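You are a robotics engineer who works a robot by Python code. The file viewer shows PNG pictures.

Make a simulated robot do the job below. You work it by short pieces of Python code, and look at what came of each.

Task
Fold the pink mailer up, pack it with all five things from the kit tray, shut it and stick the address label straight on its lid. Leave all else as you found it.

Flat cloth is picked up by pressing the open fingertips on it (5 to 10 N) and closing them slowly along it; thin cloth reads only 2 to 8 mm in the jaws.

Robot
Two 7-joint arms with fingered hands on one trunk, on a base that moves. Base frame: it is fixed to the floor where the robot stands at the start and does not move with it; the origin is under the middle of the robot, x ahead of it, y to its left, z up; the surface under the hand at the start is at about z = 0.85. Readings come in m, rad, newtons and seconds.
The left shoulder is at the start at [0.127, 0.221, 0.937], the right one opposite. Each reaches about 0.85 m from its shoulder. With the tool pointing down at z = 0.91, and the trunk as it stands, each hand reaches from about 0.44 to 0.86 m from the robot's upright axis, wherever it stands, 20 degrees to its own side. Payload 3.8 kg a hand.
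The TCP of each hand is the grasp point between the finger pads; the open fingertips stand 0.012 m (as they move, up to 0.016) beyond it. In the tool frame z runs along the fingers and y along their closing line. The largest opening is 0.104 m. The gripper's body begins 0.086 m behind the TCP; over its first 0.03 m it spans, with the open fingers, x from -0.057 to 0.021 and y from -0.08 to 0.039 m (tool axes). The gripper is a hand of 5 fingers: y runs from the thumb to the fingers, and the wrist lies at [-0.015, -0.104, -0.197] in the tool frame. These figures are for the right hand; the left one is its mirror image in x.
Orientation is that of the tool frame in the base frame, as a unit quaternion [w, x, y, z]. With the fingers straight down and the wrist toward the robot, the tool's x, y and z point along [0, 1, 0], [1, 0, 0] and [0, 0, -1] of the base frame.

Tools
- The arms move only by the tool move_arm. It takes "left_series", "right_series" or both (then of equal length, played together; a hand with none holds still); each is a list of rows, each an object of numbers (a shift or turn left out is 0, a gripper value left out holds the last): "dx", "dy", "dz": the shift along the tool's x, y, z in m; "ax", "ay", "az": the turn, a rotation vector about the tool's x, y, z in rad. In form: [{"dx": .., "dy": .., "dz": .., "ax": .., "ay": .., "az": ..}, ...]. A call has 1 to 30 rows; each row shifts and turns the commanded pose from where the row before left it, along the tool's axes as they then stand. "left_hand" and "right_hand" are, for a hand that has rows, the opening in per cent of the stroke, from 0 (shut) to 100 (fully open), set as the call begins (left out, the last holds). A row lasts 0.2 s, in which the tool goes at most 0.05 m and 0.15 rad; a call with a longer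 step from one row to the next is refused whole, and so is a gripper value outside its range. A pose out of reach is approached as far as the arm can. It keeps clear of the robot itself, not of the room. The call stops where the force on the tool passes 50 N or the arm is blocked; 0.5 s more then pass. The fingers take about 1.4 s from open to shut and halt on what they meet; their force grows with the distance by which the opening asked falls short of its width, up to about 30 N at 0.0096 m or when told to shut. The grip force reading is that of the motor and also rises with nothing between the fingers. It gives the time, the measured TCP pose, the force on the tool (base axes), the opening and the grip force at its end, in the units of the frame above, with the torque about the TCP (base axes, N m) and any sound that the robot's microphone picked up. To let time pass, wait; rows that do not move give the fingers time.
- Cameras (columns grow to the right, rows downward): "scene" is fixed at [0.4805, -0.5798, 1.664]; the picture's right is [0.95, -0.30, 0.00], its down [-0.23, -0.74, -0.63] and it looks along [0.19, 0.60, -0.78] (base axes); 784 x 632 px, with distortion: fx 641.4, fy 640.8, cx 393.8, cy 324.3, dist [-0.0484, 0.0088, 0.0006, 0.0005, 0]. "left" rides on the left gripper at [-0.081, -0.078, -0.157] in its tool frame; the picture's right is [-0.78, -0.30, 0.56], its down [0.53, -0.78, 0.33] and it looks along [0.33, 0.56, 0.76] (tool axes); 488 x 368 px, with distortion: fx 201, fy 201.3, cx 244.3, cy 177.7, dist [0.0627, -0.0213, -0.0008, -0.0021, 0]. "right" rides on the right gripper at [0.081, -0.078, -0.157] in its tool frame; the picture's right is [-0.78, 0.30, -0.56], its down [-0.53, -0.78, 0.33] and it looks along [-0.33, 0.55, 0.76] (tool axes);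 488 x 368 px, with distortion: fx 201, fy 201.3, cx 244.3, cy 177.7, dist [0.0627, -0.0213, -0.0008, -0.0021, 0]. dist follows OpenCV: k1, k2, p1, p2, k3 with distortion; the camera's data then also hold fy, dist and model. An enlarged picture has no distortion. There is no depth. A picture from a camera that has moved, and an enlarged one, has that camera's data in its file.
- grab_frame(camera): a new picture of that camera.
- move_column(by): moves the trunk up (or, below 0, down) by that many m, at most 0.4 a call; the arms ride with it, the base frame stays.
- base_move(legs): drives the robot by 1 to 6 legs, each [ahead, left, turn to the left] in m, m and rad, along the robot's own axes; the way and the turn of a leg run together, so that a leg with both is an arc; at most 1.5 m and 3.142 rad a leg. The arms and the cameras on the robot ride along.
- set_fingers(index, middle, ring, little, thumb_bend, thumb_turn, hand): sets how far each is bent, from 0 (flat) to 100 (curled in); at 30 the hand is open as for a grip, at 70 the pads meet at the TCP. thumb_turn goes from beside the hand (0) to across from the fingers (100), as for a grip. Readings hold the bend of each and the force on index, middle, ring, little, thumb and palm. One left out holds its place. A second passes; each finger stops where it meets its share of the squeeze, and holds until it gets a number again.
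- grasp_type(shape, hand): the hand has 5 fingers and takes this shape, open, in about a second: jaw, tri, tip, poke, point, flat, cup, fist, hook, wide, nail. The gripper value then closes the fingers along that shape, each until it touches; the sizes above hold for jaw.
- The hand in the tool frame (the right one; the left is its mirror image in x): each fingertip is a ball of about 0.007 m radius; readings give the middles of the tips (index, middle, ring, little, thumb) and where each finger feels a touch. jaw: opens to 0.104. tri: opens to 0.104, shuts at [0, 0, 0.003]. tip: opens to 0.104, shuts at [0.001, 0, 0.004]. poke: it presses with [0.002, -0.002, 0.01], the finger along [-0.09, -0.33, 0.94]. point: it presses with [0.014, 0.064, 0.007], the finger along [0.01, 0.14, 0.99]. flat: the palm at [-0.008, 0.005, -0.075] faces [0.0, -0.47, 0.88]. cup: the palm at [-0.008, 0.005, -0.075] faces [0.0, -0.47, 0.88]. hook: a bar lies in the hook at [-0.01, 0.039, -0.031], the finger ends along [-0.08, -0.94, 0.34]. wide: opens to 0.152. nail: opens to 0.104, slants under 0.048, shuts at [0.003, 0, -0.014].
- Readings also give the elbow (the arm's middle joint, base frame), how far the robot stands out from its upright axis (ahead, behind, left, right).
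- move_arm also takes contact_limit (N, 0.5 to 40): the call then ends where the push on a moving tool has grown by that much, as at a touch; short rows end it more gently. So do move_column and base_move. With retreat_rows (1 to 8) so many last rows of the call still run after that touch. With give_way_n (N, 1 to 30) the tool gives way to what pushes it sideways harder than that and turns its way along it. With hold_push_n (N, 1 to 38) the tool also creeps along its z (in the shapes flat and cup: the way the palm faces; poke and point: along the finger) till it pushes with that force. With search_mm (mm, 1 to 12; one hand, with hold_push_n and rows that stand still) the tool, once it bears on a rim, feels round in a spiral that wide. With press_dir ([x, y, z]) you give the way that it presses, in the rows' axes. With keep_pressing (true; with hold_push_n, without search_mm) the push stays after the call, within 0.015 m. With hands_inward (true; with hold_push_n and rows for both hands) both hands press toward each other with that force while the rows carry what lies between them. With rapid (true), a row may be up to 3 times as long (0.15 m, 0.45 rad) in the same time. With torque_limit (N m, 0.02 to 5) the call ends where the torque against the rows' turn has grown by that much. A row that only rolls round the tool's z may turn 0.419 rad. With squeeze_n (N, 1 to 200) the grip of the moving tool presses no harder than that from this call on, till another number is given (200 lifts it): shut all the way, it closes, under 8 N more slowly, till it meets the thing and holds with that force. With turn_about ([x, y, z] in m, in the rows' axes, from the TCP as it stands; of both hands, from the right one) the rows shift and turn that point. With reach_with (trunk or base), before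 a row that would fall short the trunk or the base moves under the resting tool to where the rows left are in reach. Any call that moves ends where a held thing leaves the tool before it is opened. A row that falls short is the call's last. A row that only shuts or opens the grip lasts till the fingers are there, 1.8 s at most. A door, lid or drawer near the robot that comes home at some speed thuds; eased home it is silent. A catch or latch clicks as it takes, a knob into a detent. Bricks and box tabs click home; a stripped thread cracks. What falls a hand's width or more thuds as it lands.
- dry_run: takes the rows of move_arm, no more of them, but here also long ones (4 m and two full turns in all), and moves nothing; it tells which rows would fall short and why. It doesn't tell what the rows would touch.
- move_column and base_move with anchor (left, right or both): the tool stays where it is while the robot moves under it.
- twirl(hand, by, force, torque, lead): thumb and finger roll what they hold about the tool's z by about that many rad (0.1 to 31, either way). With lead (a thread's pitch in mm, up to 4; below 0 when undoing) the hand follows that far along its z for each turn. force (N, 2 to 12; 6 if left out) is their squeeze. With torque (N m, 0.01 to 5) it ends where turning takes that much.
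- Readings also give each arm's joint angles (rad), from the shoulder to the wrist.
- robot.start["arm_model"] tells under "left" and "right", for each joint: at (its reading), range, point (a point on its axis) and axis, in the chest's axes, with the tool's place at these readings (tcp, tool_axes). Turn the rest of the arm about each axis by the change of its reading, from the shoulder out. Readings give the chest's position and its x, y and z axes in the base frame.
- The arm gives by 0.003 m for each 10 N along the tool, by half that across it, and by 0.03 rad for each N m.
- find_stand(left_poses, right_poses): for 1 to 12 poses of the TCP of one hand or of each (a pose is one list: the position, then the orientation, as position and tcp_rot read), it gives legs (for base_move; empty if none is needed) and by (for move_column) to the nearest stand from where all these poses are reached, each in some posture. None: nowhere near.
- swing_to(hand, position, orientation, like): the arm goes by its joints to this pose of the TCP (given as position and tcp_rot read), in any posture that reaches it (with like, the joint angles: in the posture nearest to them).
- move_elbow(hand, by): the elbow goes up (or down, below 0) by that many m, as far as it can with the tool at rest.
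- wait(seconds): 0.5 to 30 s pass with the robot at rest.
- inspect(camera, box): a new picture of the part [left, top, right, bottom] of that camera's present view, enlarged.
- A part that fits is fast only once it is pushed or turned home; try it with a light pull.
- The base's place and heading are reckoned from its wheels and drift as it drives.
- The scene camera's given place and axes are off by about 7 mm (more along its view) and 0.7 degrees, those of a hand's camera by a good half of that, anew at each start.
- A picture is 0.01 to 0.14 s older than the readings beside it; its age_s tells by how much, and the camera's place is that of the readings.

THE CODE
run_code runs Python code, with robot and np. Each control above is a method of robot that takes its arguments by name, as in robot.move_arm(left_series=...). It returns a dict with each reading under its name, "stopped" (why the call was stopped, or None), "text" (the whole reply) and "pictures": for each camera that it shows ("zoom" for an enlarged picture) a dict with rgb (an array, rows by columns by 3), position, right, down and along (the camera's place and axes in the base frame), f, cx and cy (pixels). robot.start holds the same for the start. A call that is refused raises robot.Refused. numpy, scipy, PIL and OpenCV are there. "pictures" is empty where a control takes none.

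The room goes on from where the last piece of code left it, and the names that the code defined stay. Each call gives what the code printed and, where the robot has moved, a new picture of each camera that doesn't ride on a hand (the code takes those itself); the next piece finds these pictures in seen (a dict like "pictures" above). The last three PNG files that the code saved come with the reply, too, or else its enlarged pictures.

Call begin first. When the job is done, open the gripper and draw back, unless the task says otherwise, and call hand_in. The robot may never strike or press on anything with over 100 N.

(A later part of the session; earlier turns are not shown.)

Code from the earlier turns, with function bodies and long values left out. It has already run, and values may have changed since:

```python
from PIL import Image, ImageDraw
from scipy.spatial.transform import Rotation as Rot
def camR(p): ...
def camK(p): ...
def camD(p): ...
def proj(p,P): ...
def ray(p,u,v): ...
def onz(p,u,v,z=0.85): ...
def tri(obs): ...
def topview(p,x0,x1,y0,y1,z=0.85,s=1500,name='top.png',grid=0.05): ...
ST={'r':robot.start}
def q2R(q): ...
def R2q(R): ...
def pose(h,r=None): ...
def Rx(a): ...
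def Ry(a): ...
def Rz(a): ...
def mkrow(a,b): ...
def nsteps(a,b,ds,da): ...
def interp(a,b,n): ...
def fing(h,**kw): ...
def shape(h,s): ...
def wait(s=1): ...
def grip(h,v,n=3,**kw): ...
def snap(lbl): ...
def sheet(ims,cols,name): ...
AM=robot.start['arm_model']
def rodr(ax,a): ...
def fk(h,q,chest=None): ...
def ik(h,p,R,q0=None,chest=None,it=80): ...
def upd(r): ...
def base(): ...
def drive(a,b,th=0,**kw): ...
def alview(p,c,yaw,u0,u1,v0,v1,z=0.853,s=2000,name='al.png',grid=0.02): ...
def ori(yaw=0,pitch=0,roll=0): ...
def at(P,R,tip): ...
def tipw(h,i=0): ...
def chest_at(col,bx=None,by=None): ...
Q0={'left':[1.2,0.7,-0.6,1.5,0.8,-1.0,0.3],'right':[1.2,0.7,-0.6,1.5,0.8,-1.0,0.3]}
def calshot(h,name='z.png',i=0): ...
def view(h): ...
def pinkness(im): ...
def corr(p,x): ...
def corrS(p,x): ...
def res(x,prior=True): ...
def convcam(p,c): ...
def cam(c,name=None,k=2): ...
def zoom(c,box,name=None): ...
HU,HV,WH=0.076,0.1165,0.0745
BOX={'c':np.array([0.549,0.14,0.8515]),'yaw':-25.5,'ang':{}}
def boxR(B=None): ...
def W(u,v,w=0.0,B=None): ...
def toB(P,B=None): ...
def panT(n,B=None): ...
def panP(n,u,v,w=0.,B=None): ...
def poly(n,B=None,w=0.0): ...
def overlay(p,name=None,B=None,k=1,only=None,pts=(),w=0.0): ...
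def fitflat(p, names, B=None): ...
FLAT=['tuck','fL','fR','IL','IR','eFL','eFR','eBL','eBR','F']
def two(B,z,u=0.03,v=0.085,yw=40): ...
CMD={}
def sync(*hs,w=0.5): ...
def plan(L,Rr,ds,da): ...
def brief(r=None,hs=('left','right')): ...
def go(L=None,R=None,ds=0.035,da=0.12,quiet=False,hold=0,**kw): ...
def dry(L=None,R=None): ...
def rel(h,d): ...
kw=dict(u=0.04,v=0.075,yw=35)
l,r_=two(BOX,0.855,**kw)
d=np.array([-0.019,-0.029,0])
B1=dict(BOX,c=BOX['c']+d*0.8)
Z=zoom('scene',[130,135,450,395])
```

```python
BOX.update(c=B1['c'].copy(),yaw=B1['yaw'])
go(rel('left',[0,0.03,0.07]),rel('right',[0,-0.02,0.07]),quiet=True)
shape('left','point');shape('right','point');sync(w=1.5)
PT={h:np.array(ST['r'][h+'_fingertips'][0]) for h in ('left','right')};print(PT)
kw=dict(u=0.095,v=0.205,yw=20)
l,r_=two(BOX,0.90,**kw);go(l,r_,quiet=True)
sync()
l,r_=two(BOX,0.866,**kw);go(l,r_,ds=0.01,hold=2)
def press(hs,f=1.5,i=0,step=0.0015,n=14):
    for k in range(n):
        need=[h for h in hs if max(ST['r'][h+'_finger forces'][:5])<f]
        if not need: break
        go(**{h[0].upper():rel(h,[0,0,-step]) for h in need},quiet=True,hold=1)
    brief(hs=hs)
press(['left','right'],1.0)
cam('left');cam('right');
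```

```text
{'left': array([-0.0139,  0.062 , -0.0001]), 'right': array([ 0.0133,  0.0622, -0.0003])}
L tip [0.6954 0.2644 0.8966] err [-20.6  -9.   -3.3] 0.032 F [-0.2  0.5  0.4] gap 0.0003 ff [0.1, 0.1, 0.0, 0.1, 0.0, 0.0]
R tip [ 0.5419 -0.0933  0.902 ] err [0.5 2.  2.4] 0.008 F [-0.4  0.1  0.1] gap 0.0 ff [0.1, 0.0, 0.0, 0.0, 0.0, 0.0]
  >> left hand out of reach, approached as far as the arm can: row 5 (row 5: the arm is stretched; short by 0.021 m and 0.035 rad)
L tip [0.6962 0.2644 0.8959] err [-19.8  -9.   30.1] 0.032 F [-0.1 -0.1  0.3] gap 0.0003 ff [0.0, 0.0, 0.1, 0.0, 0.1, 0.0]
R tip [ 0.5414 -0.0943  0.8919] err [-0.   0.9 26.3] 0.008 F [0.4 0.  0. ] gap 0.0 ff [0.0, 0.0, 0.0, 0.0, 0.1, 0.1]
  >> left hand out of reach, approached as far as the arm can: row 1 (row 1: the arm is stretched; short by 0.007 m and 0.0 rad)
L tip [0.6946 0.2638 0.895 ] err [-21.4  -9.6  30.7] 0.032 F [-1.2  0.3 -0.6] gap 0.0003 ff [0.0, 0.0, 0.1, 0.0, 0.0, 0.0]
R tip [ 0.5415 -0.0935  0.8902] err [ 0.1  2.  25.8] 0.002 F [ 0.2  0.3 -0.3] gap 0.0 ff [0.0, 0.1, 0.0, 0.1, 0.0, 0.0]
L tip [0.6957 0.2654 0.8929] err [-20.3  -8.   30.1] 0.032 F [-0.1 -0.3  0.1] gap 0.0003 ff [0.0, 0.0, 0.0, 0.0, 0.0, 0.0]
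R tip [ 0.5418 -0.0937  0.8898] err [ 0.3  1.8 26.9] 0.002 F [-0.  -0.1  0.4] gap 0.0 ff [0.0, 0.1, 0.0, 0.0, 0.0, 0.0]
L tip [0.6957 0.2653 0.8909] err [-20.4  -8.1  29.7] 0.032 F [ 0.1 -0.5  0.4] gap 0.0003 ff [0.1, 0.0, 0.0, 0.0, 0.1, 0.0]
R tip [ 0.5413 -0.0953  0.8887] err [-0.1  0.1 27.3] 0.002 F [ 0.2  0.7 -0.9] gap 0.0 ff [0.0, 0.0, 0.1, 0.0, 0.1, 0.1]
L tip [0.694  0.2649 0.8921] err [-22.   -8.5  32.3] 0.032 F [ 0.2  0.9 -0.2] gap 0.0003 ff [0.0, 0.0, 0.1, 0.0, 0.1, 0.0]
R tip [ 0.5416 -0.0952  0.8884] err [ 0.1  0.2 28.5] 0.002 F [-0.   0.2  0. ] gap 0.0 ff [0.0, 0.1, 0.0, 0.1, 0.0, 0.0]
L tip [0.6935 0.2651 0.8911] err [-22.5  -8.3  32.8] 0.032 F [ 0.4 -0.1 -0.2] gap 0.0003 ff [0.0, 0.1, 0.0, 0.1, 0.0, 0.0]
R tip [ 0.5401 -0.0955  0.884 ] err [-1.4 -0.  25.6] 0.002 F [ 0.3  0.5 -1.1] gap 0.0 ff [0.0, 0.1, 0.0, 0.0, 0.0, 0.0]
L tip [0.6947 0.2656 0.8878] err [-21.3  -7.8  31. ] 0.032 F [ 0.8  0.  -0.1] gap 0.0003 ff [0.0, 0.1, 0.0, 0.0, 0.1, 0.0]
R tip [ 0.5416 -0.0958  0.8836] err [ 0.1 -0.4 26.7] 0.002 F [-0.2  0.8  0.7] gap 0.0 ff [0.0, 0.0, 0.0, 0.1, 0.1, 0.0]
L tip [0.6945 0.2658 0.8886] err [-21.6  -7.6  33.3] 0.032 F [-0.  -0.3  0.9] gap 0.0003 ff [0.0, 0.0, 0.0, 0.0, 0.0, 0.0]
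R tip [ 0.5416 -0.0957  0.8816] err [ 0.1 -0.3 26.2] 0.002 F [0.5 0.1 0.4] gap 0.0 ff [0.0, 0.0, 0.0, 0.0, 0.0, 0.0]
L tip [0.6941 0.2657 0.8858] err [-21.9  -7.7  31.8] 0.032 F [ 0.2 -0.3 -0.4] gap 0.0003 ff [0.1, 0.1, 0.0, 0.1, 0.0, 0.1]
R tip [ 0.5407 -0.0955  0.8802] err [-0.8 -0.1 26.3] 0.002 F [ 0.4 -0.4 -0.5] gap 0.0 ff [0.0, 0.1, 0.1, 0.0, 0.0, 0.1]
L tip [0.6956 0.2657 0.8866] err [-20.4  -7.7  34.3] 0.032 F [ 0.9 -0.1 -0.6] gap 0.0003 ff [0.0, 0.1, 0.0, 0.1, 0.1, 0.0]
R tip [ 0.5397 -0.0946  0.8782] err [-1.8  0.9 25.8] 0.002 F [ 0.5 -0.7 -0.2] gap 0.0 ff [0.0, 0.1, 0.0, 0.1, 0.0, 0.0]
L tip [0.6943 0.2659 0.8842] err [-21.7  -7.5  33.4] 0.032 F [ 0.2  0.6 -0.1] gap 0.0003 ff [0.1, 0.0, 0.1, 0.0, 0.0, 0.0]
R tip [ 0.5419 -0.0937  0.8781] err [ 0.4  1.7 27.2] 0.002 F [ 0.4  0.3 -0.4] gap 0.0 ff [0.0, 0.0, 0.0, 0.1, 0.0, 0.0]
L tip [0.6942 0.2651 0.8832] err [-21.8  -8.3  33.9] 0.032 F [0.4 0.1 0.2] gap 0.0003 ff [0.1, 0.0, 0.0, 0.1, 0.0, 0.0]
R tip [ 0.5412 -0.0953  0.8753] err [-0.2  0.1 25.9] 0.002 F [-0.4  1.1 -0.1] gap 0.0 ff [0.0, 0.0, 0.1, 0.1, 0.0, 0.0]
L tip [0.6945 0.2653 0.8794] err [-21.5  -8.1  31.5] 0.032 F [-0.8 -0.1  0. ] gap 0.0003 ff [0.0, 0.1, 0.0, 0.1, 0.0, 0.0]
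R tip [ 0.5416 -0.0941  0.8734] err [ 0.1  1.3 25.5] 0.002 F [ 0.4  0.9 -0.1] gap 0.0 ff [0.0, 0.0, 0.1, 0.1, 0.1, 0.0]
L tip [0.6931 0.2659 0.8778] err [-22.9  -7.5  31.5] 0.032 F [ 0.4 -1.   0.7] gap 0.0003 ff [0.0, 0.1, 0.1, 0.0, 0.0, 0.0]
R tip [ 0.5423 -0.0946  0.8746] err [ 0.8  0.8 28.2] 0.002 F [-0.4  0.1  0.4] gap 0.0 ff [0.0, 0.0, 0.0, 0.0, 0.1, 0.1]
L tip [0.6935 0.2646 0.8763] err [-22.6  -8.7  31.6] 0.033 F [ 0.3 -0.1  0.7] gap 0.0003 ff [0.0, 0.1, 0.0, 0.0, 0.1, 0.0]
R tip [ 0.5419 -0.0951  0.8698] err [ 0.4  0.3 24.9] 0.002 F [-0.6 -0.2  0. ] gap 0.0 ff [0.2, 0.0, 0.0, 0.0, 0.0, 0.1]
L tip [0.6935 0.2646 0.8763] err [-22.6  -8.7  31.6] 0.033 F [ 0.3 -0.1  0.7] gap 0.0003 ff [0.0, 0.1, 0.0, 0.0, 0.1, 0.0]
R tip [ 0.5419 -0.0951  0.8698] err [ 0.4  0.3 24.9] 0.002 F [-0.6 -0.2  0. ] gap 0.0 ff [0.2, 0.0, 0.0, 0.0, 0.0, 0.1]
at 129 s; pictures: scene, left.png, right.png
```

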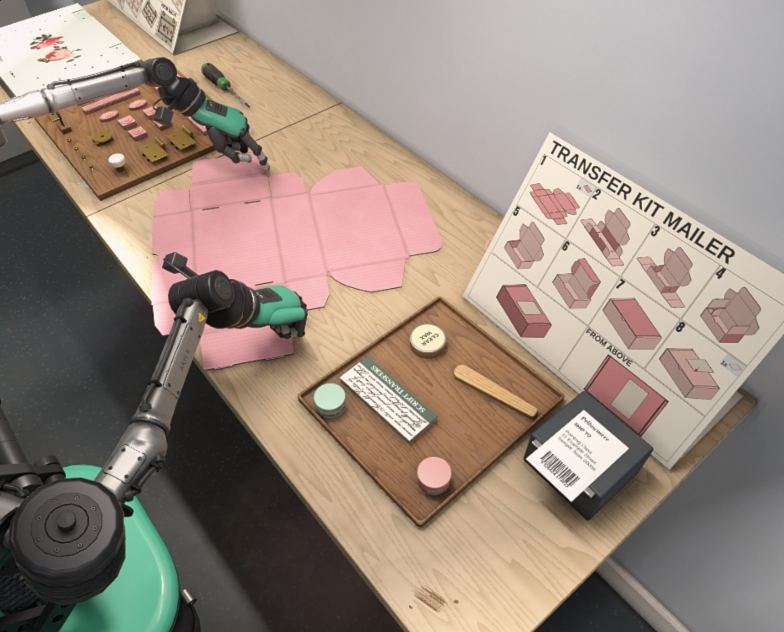

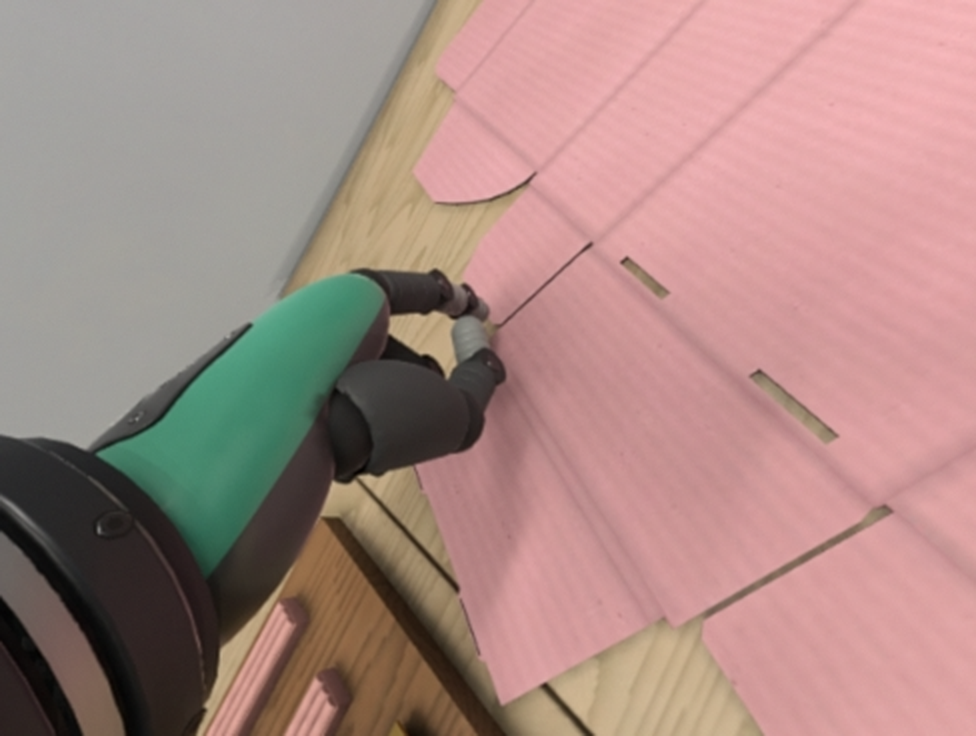

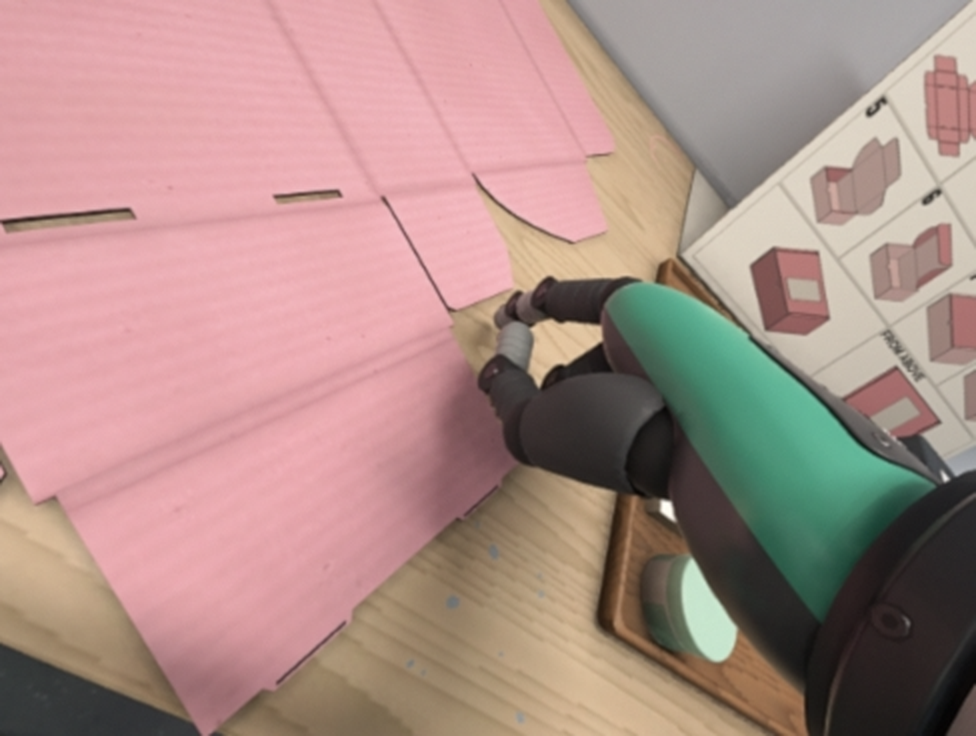

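```python
class Halt(Exception): pass
def go(L=None,R=None,ds=0.035,da=0.12,quiet=False,hold=0,ok=False,**kw):
    rows,ps=plan(L,R,ds,da)
    for h in rows: rows[h]+=[dict(dx=0.)]*hold; ps[h]+=[ps[h][-1]]*hold
    n=len(next(iter(rows.values()))); odd=False
    for i in range(0,n,30):
        a={h+'_series':rows[h][i:i+30] for h in rows}
        r=upd(robot.move_arm(**a,**kw))
        for h in rows: CMD[h]=ps[h][min(i+29,n-1)]
        odd=bool(r['stopped']) or 'out of reach' in r['text'] or 'short' in r['text']
        if odd:
            brief(r,list(rows)); txt=r['text']; sync(*rows)
            if not ok: raise Halt(r['stopped'] or 'short')
            return r
    bad=any(np.linalg.norm(pose(h)[0]-CMD[h][0])>0.012 or np.linalg.norm(Rot.from_matrix(pose(h)[1].T@CMD[h][1]).as_rotvec())>0.06 for h in rows)
    if not quiet or bad: brief(r,list(rows))
    return r
sync()
go(rel('left',[-0.03,0,0.05]),rel('right',[0,0,0.05]),quiet=True)
r=upd(robot.move_column(by=-0.08,anchor='both')); sync(); brief(); print(r['chest position'],r['chest axes'])
l,r_=two(BOX,0.866,**kw); dry(l,r_)
```

```text
L tip [0.6652 0.2666 0.9262] err [0. 0. 0.] 0.0 F [ 0.4  0.5 -1.3] gap 0.0003 ff [0.1, 0.0, 0.0, 0.0, 0.0, 0.0]
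R tip [ 0.5408 -0.0955  0.923 ] err [0. 0. 0.] 0.0 F [-0.8 -0.6  0.7] gap 0.0 ff [0.0, 0.1, 0.1, 0.0, 0.1, 0.0]
[-0.0453  0.0875  1.0903] [[ 0.9758  0.0121 -0.2183]
 [-0.0124  0.9999  0.    ]
 [ 0.2183  0.0027  0.9759]]
every row is in reach
left fingertips at the last pose, as now bent (base frame): [[0.564, 0.521, 0.866], [0.501, 0.557, 0.923], [0.501, 0.573, 0.929], [0.503, 0.584, 0.933], [0.532, 0.524, 0.893]]
right fingertips at the last pose, as now bent (base frame): [[0.537, 0.113, 0.865], [0.488, 0.059, 0.923], [0.493, 0.043, 0.927], [0.5, 0.033, 0.932], [0.508, 0.101, 0.892]]
at 133 s; pictures: scene
```

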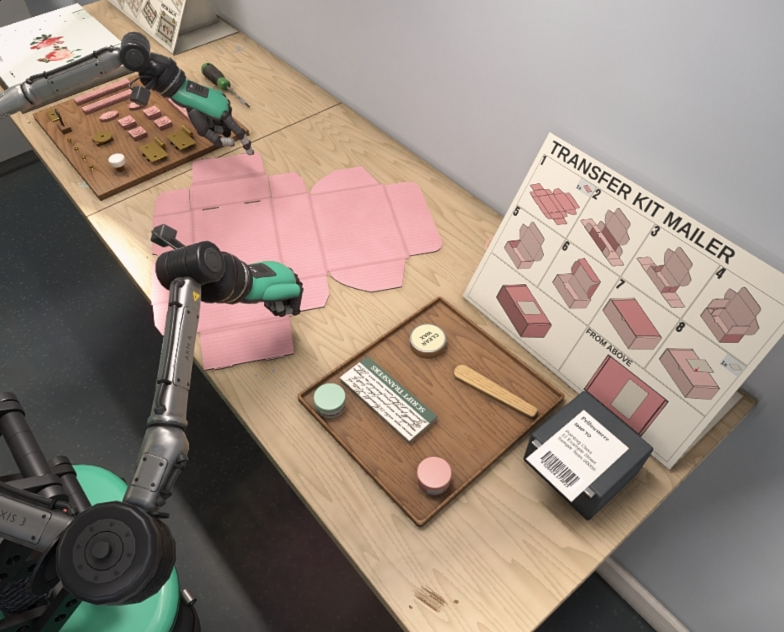

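```python
l,r_=two(BOX,0.90,**kw);go(l,r_,quiet=True)
l,r_=two(BOX,0.864,**kw);go(l,r_,ds=0.01,hold=2)
press(['left','right'],0.8,n=9)
Z=zoom('scene',[130,110,450,370]); overlay(Z,'o.png',w=0.0015,pts=[tipw('left'),tipw('right')])
cam('left');cam('right');
```

```text
L tip [0.7163 0.2731 0.8648] err [-1.1 -1.6  0.5] 0.007 F [-0.4 -0.4  0.1] gap 0.0003 ff [0.0, 0.0, 0.1, 0.1, 0.0, 0.0]
R tip [ 0.5416 -0.0961  0.8646] err [ 0.1 -0.6  0.7] 0.002 F [0.3 0.7 1.1] gap 0.0 ff [0.0, 0.0, 0.0, 0.1, 0.1, 0.0]
L tip [0.718  0.2737 0.8546] err [ 0.2 -0.6 -0.4] 0.009 F [-0.7 -0.5  0.8] gap 0.0003 ff [1.2, 0.0, 0.0, 0.1, 0.0, 0.0]
R tip [ 0.5415 -0.0952  0.8554] err [-0.5  0.2  1.3] 0.0 F [-0.2 -0.2  1.4] gap 0.0 ff [1.4, 0.0, 0.1, 0.0, 0.0, 0.0]
at 139 s; pictures: scene, o.png, left.png, right.png
```

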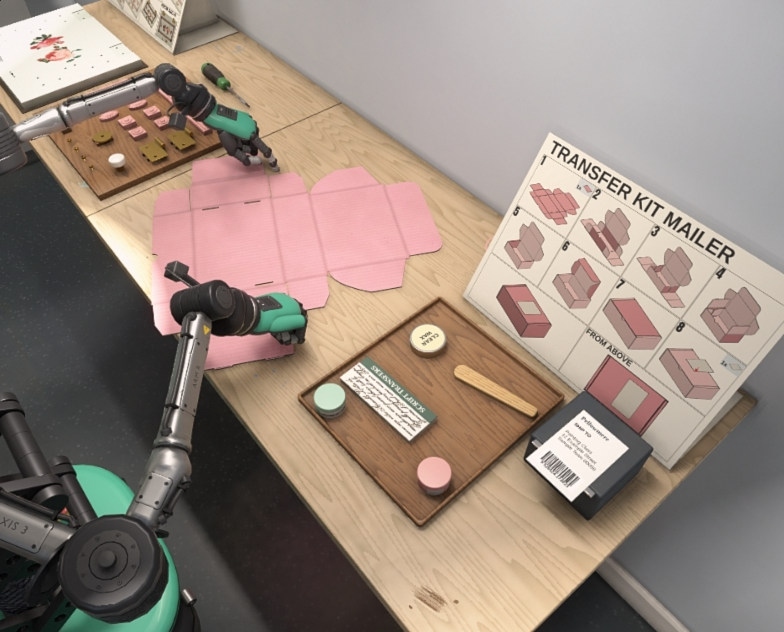

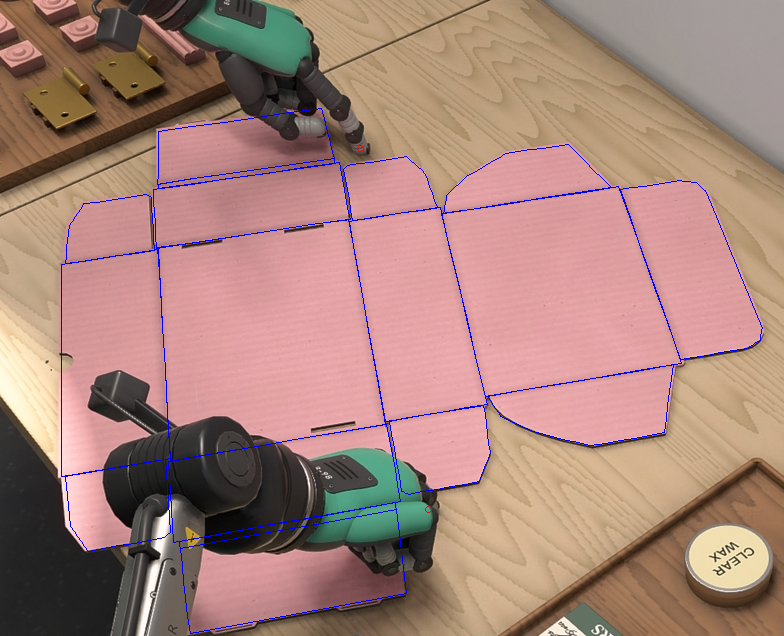

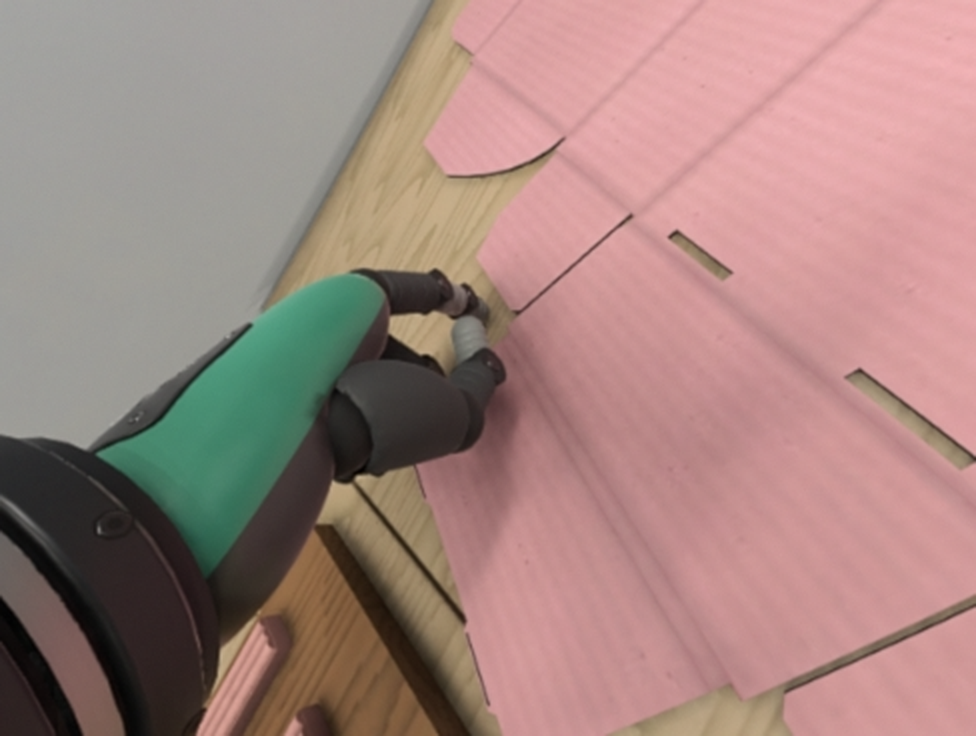

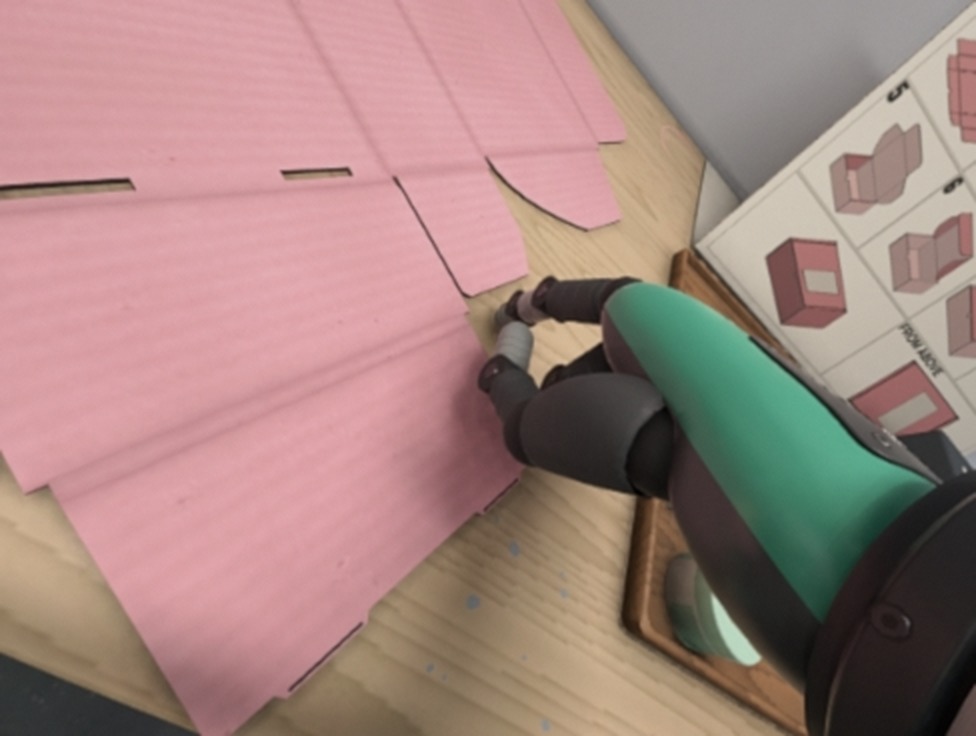

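```python
zl,zr=CMD['left'][0][2]-0.0003,CMD['right'][0][2]-0.0003
def twoz(B,**k):
    l,r_=two(B,0.855,**k); l[0][2]=zl; r_[0][2]=zr; return l,r_
def Bfrom(piv,yaw): # pose from the right corner point
    return dict(BOX,yaw=yaw,c=np.array([piv[0],piv[1],0.8515])-Rz(yaw)@np.array([0.082,-0.194,0]))
kw2=dict(u=0.082,v=0.194,yw=20)
p0=W(0.082,-0.194);print(p0)
Bs=[BOX,Bfrom([p0[0],-0.088],-24)]+[Bfrom([p0[0],-0.09],y) for y in (-21,-18,-15,-12)]
ps=[twoz(B,**kw2) for B in Bs]
go([p[0] for p in ps],[p[1] for p in ps],ds=0.006)
B1=Bs[-1]
Z=zoom('scene',[110,130,450,410]); fitflat(Z,FLAT,B1); overlay(Z,'o.png',B=B1,w=0.0015)
```

```text
[ 0.5345 -0.08    0.8515]
L tip [0.6158 0.289  0.8556] err [ 0.1 -0.2 -0.1] 0.007 F [-0.4  0.4  1.5] gap 0.096 ff [3.0, 0.0, 0.1, 0.0, 0.0, 0.1]
R tip [ 0.5332 -0.0913  0.8537] err [-1.9 -1.4 -0.3] 0.005 F [-0.4 -1.5  1.7] gap 0.0 ff [3.1, 0.0, 0.0, 0.1, 0.1, 0.1]
fit [  0.494    0.1168 -12.2327]
at 144 s; pictures: scene, o.png
```

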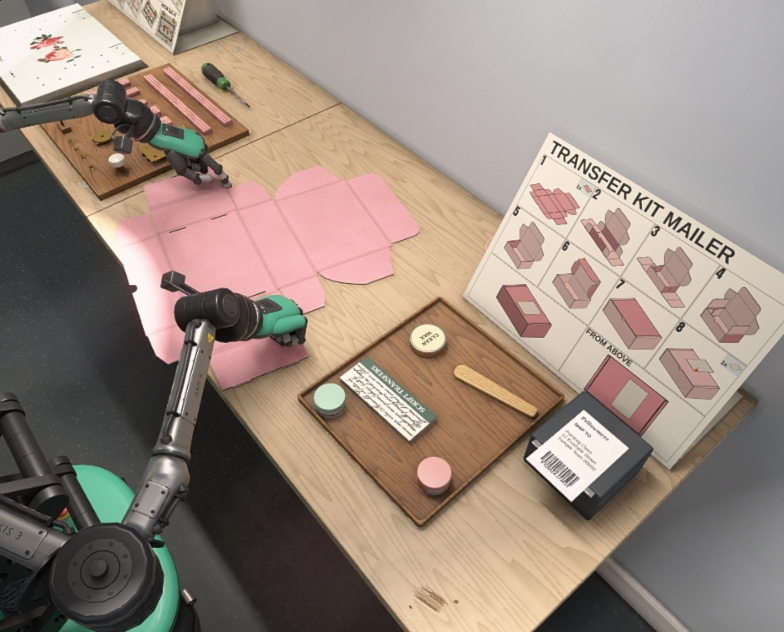

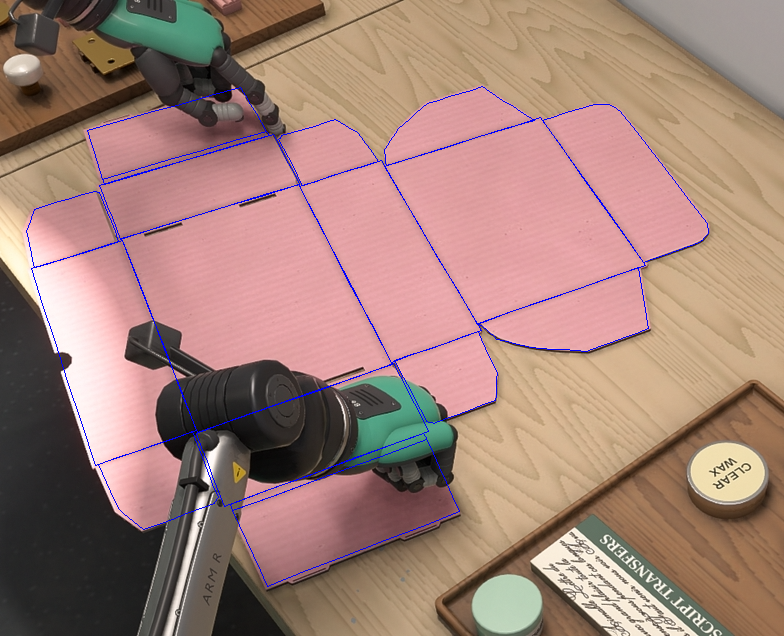

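```python
Bs=[Bfrom([p0[0]+0.001,-0.09],y) for y in (-9,-6,-3,0.2)]
ps=[twoz(B,**kw2) for B in Bs]
go([p[0] for p in ps],[p[1] for p in ps],ds=0.006)
go([rel('left',[0.004,0.004,0]),rel('left',[0.004,0.004,0.07])],[rel('right',[0.004,-0.004,0]),rel('right',[0.004,-0.004,0.07])],ds=0.02)
BOX.update(c=Bs[-1]['c'],yaw=0.)
Z=zoom('scene',[80,140,420,420]); fitflat(Z,FLAT); overlay(Z,'o.png',w=0.0015)
topview(cam('scene',False),0.25,0.95,-0.35,0.55,z=0.85,s=1100)
```

```text
L tip [0.5332 0.2976 0.8573] err [-1.6 -0.3  1.6] 0.006 F [-0.3 -0.4  2.6] gap 0.096 ff [2.4, 0.0, 0.0, 0.0, 0.1, 0.0]
R tip [ 0.5347 -0.0887  0.8553] err [-1.1  0.4 -0. ] 0.003 F [ 0.8 -1.1  1. ] gap 0.096 ff [1.5, 0.1, 0.0, 0.1, 0.1, 0.0]
L tip [0.5408 0.2992 0.9247] err [ 0.8 -3.2  0.6] 0.005 F [-0.4  0.5  1. ] gap 0.0002 ff [0.0, 0.0, 0.1, 0.0, 0.0, 0.1]
R tip [ 0.5405 -0.0949  0.9248] err [ 1.7 -0.9 -0.6] 0.004 F [ 0.5 -1.2  0.1] gap 0.0001 ff [0.0, 0.1, 0.0, 0.0, 0.0, 0.0]
fit [0.4517 0.1035 0.3673]
at 149 s; pictures: scene, o.png, top.png
```

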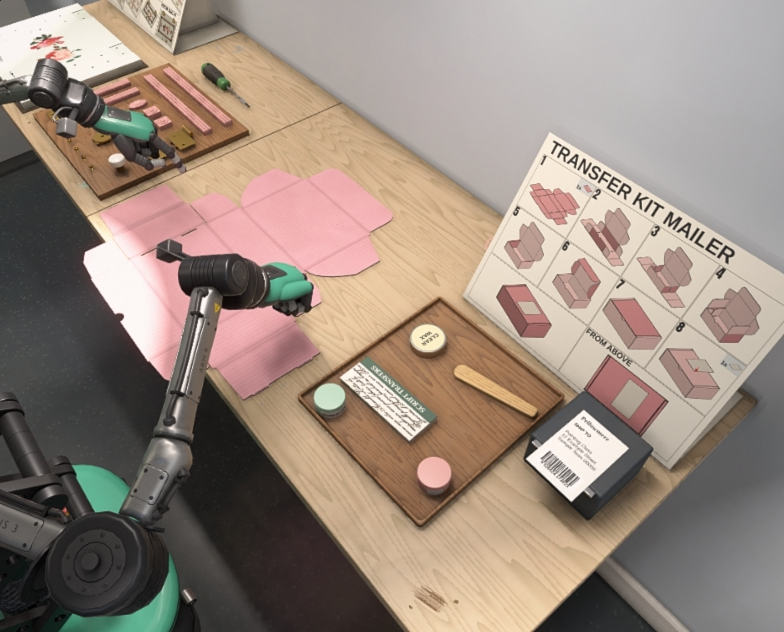

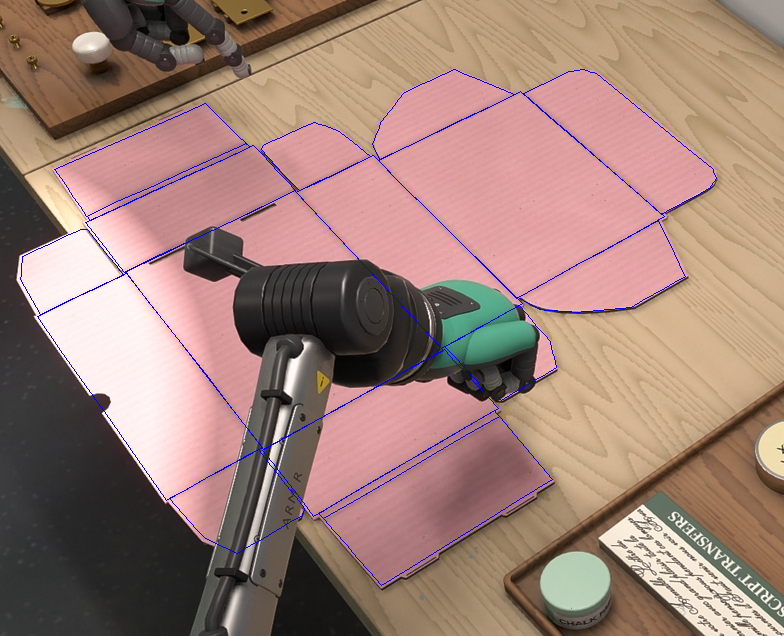

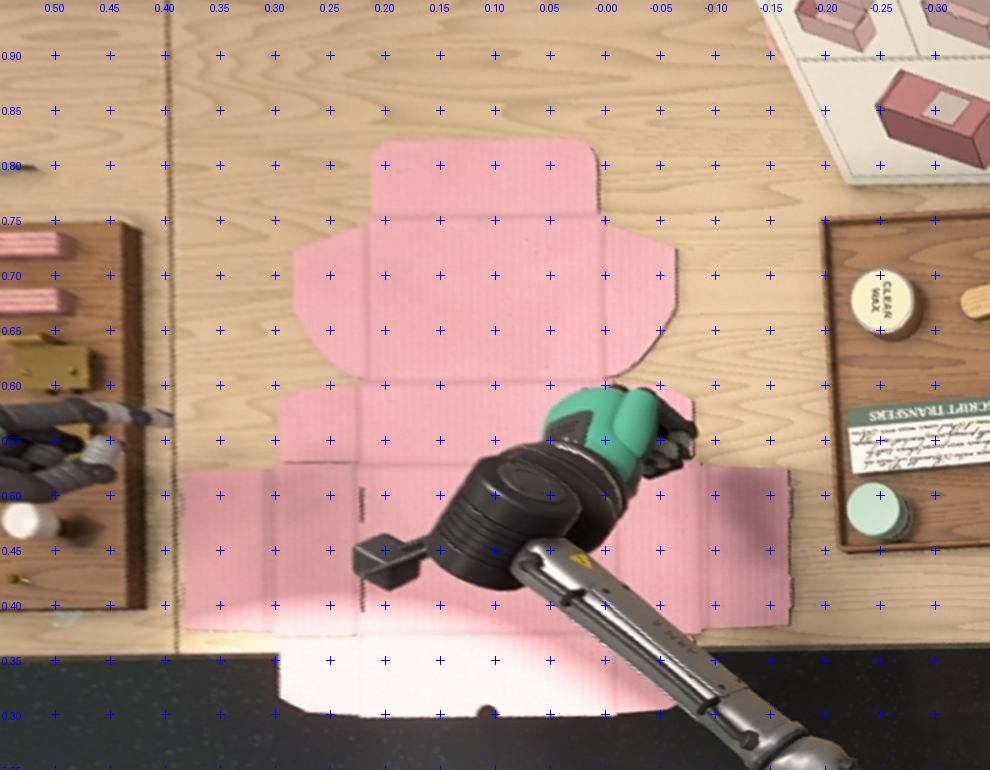

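```python
Rh=ori(-75,0)
go(L=[rel('left',[0,0,0.02]),at(W(0.01,0.03,0.05),Rh,PT['left'])],R=(np.array([0.36,-0.12,1.0]),ori(35,10)),quiet=True)
shape('right','flat');sync(w=1)
FT=np.array(ST['r']['right_fingertips']);print(FT)
Rf=ori(35,28)
def arcF(th,r=0.06,v=-0.04,d=0.0085):
    t=np.radians(th); return W(-HU-r*np.cos(t)-d*np.sin(t),v,r*np.sin(t)-d*np.cos(t))
way=[at(W(-0.21,-0.10,0.08),Rf,FT[2]),at(W(-0.21,-0.08,-0.03),Rf,FT[2]),at(W(-0.136,-0.04,-0.03),Rf,FT[2])]+[at(arcF(t),Rf,FT[2]) for t in (0,30,60,90,120)]
dry(R=way)
```

```text
[[ 0.0114  0.0962 -0.0253]
 [-0.0113  0.1064 -0.0202]
 [-0.0326  0.0982 -0.0235]
 [-0.0551  0.0745 -0.0359]
 [ 0.0418  0.0563 -0.0467]]
right hand would fall short: row 1, 2, 3, 4, 5, 6, 7, 8 (row 1: joint 4 at its end (1 is at the shoulder); short by 0.23 m and 0.279 rad; the last pose is in reach with the trunk moved by 0.05 m; with reach_with the robot looks for a place from which the rows are in reach)
right fingertips at the last pose, as now bent (base frame): [[0.309, 0.228, 0.906], [0.333, 0.225, 0.906], [0.347, 0.205, 0.906], [0.351, 0.172, 0.906], [0.258, 0.206, 0.906]]
at 155 s; pictures: scene
```

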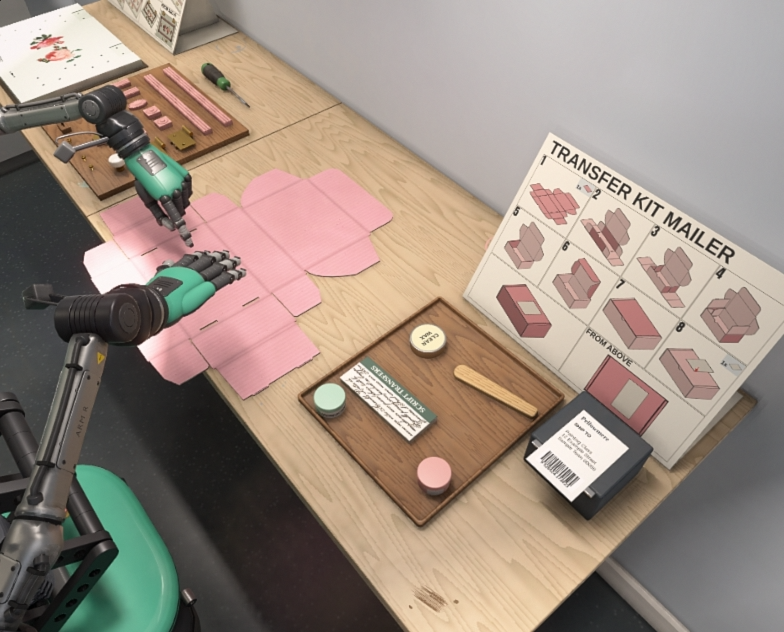

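```python
def chest_at(col,bx=None,by=None):
    b=base(); bx=b[0] if bx is None else bx; by=b[1] if by is None else by
    cs=[0,0.12,0.2,0.4]
    x=np.interp(col,cs,[0.092,0.036,0.006,-0.04]); z=np.interp(col,cs,[0.953,1.09,1.175,1.38]); t=np.interp(col,cs,[24.5,12.6,6.7,-2])
    return np.array([bx+x,by,z]),Ry(t)
def sw(h,ps,ch):
    # shoulder-wrist distances
    s=ch[0]+ch[1]@np.array([0.0396,0.2211*(1 if h=='left' else -1),0]); wt=np.array([0.015*(1 if h=='left' else -1),-0.1045,-0.1972])
    return np.array([np.linalg.norm(p+R@wt-s) for p,R in ps])
for q4 in (0.035,2.513):
    q=list(AM['right']['at']);q[3]=q4;_,_,pts,_=fk('right',q);print(np.linalg.norm(pts[5]-pts[1]))
def feas(h,ps,ch):
    q=None;w=0
    for p,R in ps:
        q,e,_=ik(h,p,R,Q0[h] if q is None else q,ch); w=max(w,e)
    return w
for bx in (-0.08,-0.15,-0.2,-0.25):
    for col in (0.05,0.12,0.2,0.28):
        ch=chest_at(col,bx); d=sw('right',way,ch); hl=[at(W(0.01,0.03,0.005),ori(y,0),PT['left']) for y in (-75,-55)]
        print(bx,col,'R',d.min().round(3),d.max().round(3),round(feas('right',way,ch),3),'L',sw('left',hl,ch))
```

```text
0.6210175249432619
0.2502576193807628
-0.08 0.05 R 0.011 0.165 0.185 L [0.4241 0.3686]
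-0.08 0.12 R 0.095 0.233 0.122 L [0.4525 0.3964]
-0.08 0.2 R 0.188 0.324 0.051 L [0.4949 0.4405]
-0.08 0.28 R 0.275 0.407 0.0 L [0.5382 0.4865]
-0.15 0.05 R 0.063 0.23 0.145 L [0.4936 0.4378]
-0.15 0.12 R 0.131 0.283 0.1 L [0.5224 0.4662]
-0.15 0.2 R 0.219 0.357 0.028 L [0.5632 0.5083]
-0.15 0.28 R 0.301 0.437 0.0 L [0.6037 0.5509]
-0.2 0.05 R 0.113 0.278 0.108 L [0.5433 0.4874]
-0.2 0.12 R 0.171 0.328 0.069 L [0.5723 0.5161]
-0.2 0.2 R 0.25 0.393 0.0 L [0.6122 0.557 ]
-0.2 0.28 R 0.327 0.464 0.0 L [0.651  0.5977]
-0.25 0.05 R 0.163 0.327 0.07 L [0.593 0.537]
-0.25 0.12 R 0.215 0.374 0.031 L [0.6223 0.566 ]
-0.25 0.2 R 0.287 0.436 0.0 L [0.6614 0.606 ]
-0.25 0.28 R 0.359 0.496 0.0 L [0.6987 0.645 ]
at 155 s; pictures: none, as the robot has not moved
```

```python
r=upd(robot.move_column(by=0.18,anchor='both')); sync(); brief(); print(r['chest position'],r['chest axes'],r['trunk travel left (down, up)'])
way=[at(W(-0.19,-0.10,0.08),Rf,FT[2]),at(W(-0.19,-0.08,-0.03),Rf,FT[2]),at(W(-0.136,-0.04,-0.03),Rf,FT[2])]+[at(arcF(t),Rf,FT[2]) for t in (0,30,60,90,120)]
dry(R=way)
dry(L=at(W(0.01,0.03,0.005),Rh,PT['left']))
```

```text
L tip [0.463  0.1347 0.9002] err [0. 0. 0.] 0.0 F [ 0.2 -0.6 -0.2] gap 0.0002 ff [0.0, 0.0, 0.1, 0.1, 0.0, 0.1]
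R tip [ 0.4273 -0.0585  1.0431] err [0. 0. 0.] 0.0 F [ 0.1 -0.   0.1] gap 0.0962 ff [0.0, 0.0, 0.1, 0.0, 0.0, 0.1]
[-0.0994  0.0875  1.2745] [[ 0.9994  0.0124 -0.0343]
 [-0.0124  0.9999  0.    ]
 [ 0.0343  0.0004  0.9994]] [-0.346, 0.11]
every row is in reach
right fingertips at the last pose, as now bent (base frame): [[0.309, 0.228, 0.907], [0.334, 0.226, 0.907], [0.347, 0.206, 0.907], [0.352, 0.172, 0.907], [0.26, 0.206, 0.907]]
every row is in reach
left fingertips at the last pose, as now bent (base frame): [[0.38, 0.294, 0.858], [0.357, 0.364, 0.915], [0.367, 0.376, 0.92], [0.377, 0.383, 0.924], [0.357, 0.319, 0.885]]
at 158 s; pictures: scene
```

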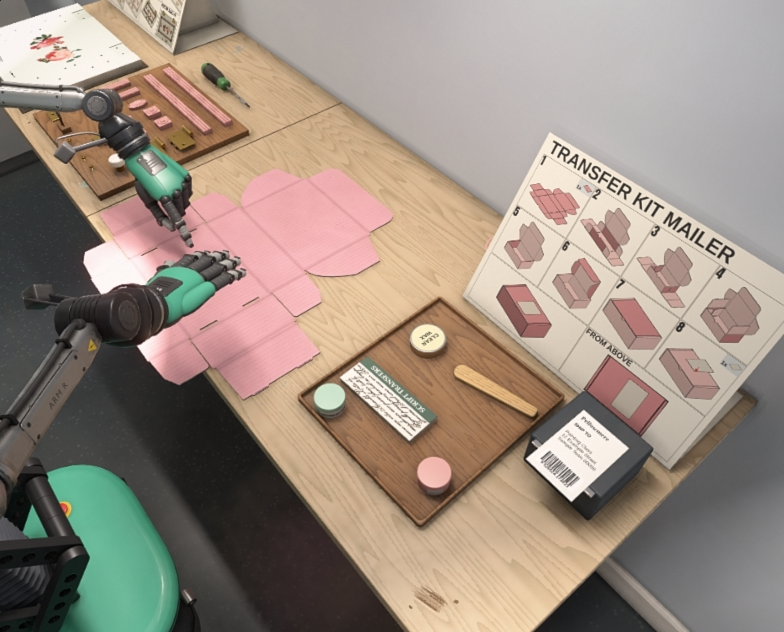

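```python
go(R=way[:3],hold=1)
go(L=at(W(0.01,0.03,0.011),Rh,PT['left']),ds=0.015,quiet=True)
press(['left'],6,step=0.002)
cam('right');cam('left');
```

```text
R tip [0.2875 0.0947 0.8203] err [-0.6 -2.2 -2.3] 0.008 F [ 0.4  0.4 -0.6] gap 0.0962 ff [0.1, 0.1, 0.1, 0.0, 0.0, 0.0]
L tip [0.4607 0.1321 0.8587] err [-1.  -0.4  7.2] 0.023 F [-1.7  0.7  8.8] gap 0.0001 ff [8.3, 0.0, 0.0, 0.0, 0.1, 0.1]
at 167 s; pictures: scene, right.png, left.png
```

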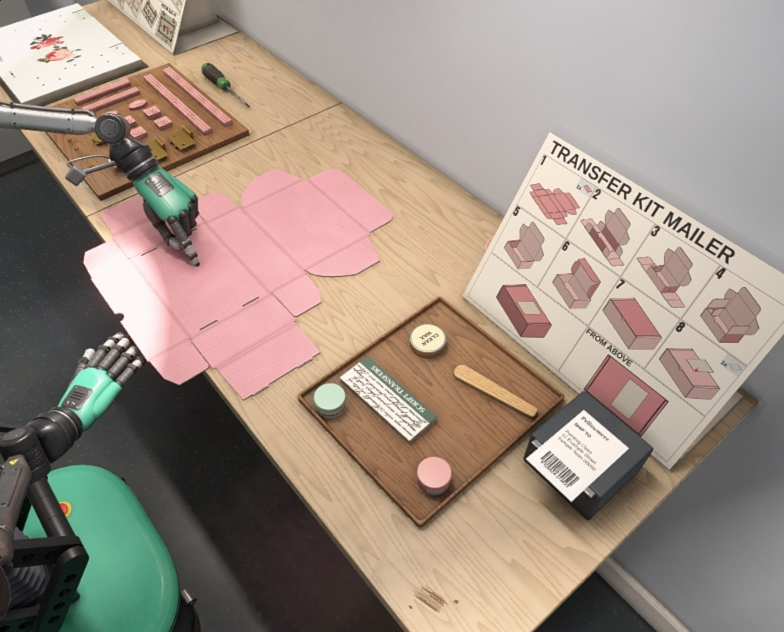

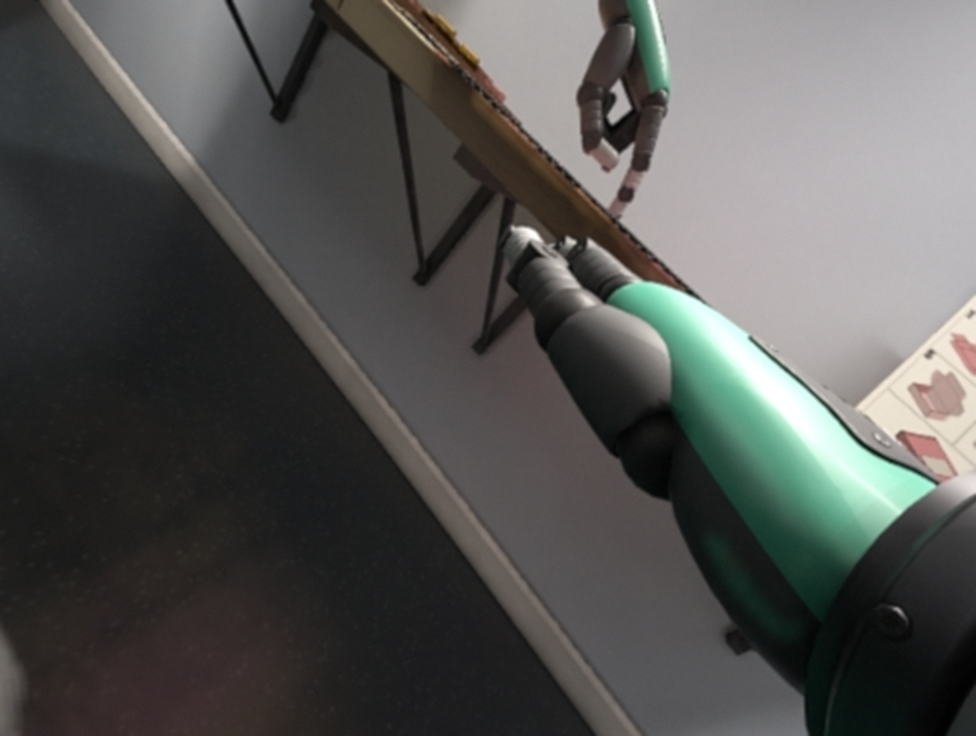

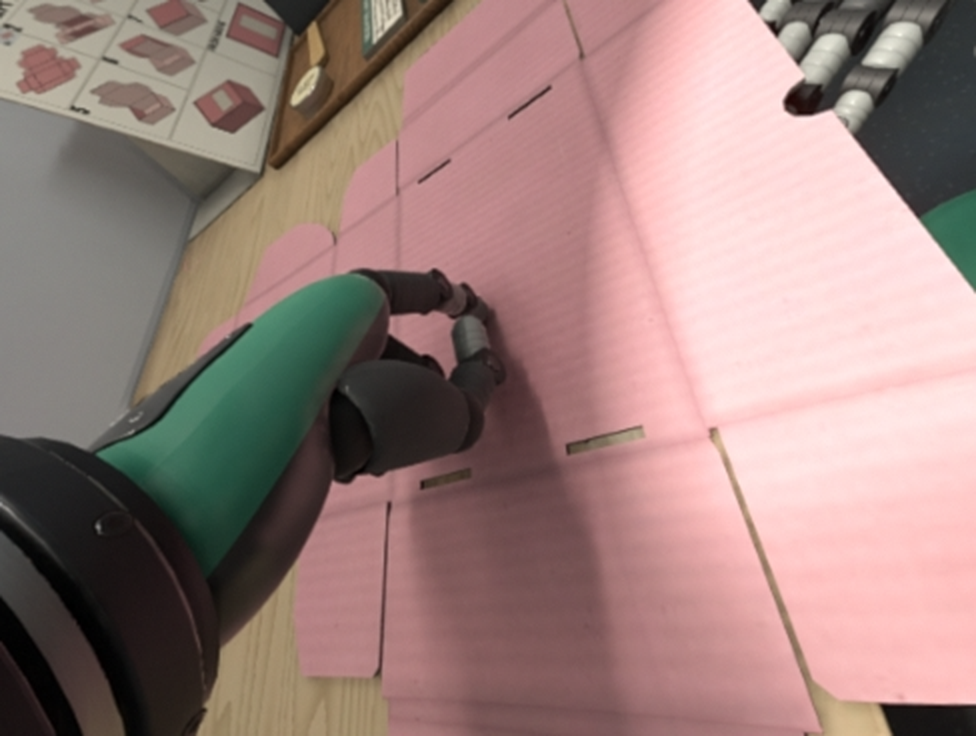

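```python
def look(box=(70,150,400,420),name='o.png',ov=True,**k):
    Z=zoom('scene',box)
    if ov: overlay(Z,name,**k)
    else: Image.fromarray(Z['rgb']).save(name)
    return Z
for t in (0,10,20,30,45,60):
    go(R=at(arcF(t),Rf,FT[2]),ds=0.008,quiet=True,hold=2); print(t,ST['r']['right_wrist_force'],ST['r']['right_finger forces'],ST['r']['left_wrist_force'])
BOX['ang']['F']=60
look(name='o1.png')
go(R=[at(arcF(t,d=0.012),Rf,FT[2]) for t in (45,30,15,5)],ds=0.008)
look(name='o2.png');cam('left');
```

```text
0 [-0.3  0.8 -1.4] [0.1, 0.1, 1.3, 0.1, 0.1, 0.1] [-0.5  1.5  8.4]
10 [-0.5 -0.4 -1.5] [0.1, 1.6, 0.1, 0.0, 0.1, 0.1] [-1.   0.7  7.7]
20 [-1.6 -0.9 -2.3] [0.0, 3.7, 0.0, 0.0, 0.0, 0.2] [-1.1 -0.2  8.5]
30 [-2.4 -0.4 -4.1] [0.1, 3.6, 0.0, 0.7, 0.0, 0.1] [ 0.4  0.9 11.4]
45 [-2.8 -2.4 -4.1] [0.0, 4.8, 0.1, 0.0, 0.0, 0.1] [ 0.9  2.1 11.7]
60 [-3.8 -0.7 -3.3] [0.1, 4.2, 1.0, 0.0, 0.0, 0.1] [ 1.1  2.  12.5]
R tip [0.2877 0.0966 0.8442] err [ 0.3 -0.4 -1.6] 0.005 F [ 0.5 -0.2  0.4] gap 0.0962 ff [0.1, 0.0, 0.0, 0.0, 0.1, 0.0]
at 177 s; pictures: scene, o1.png, o2.png, left.png
```

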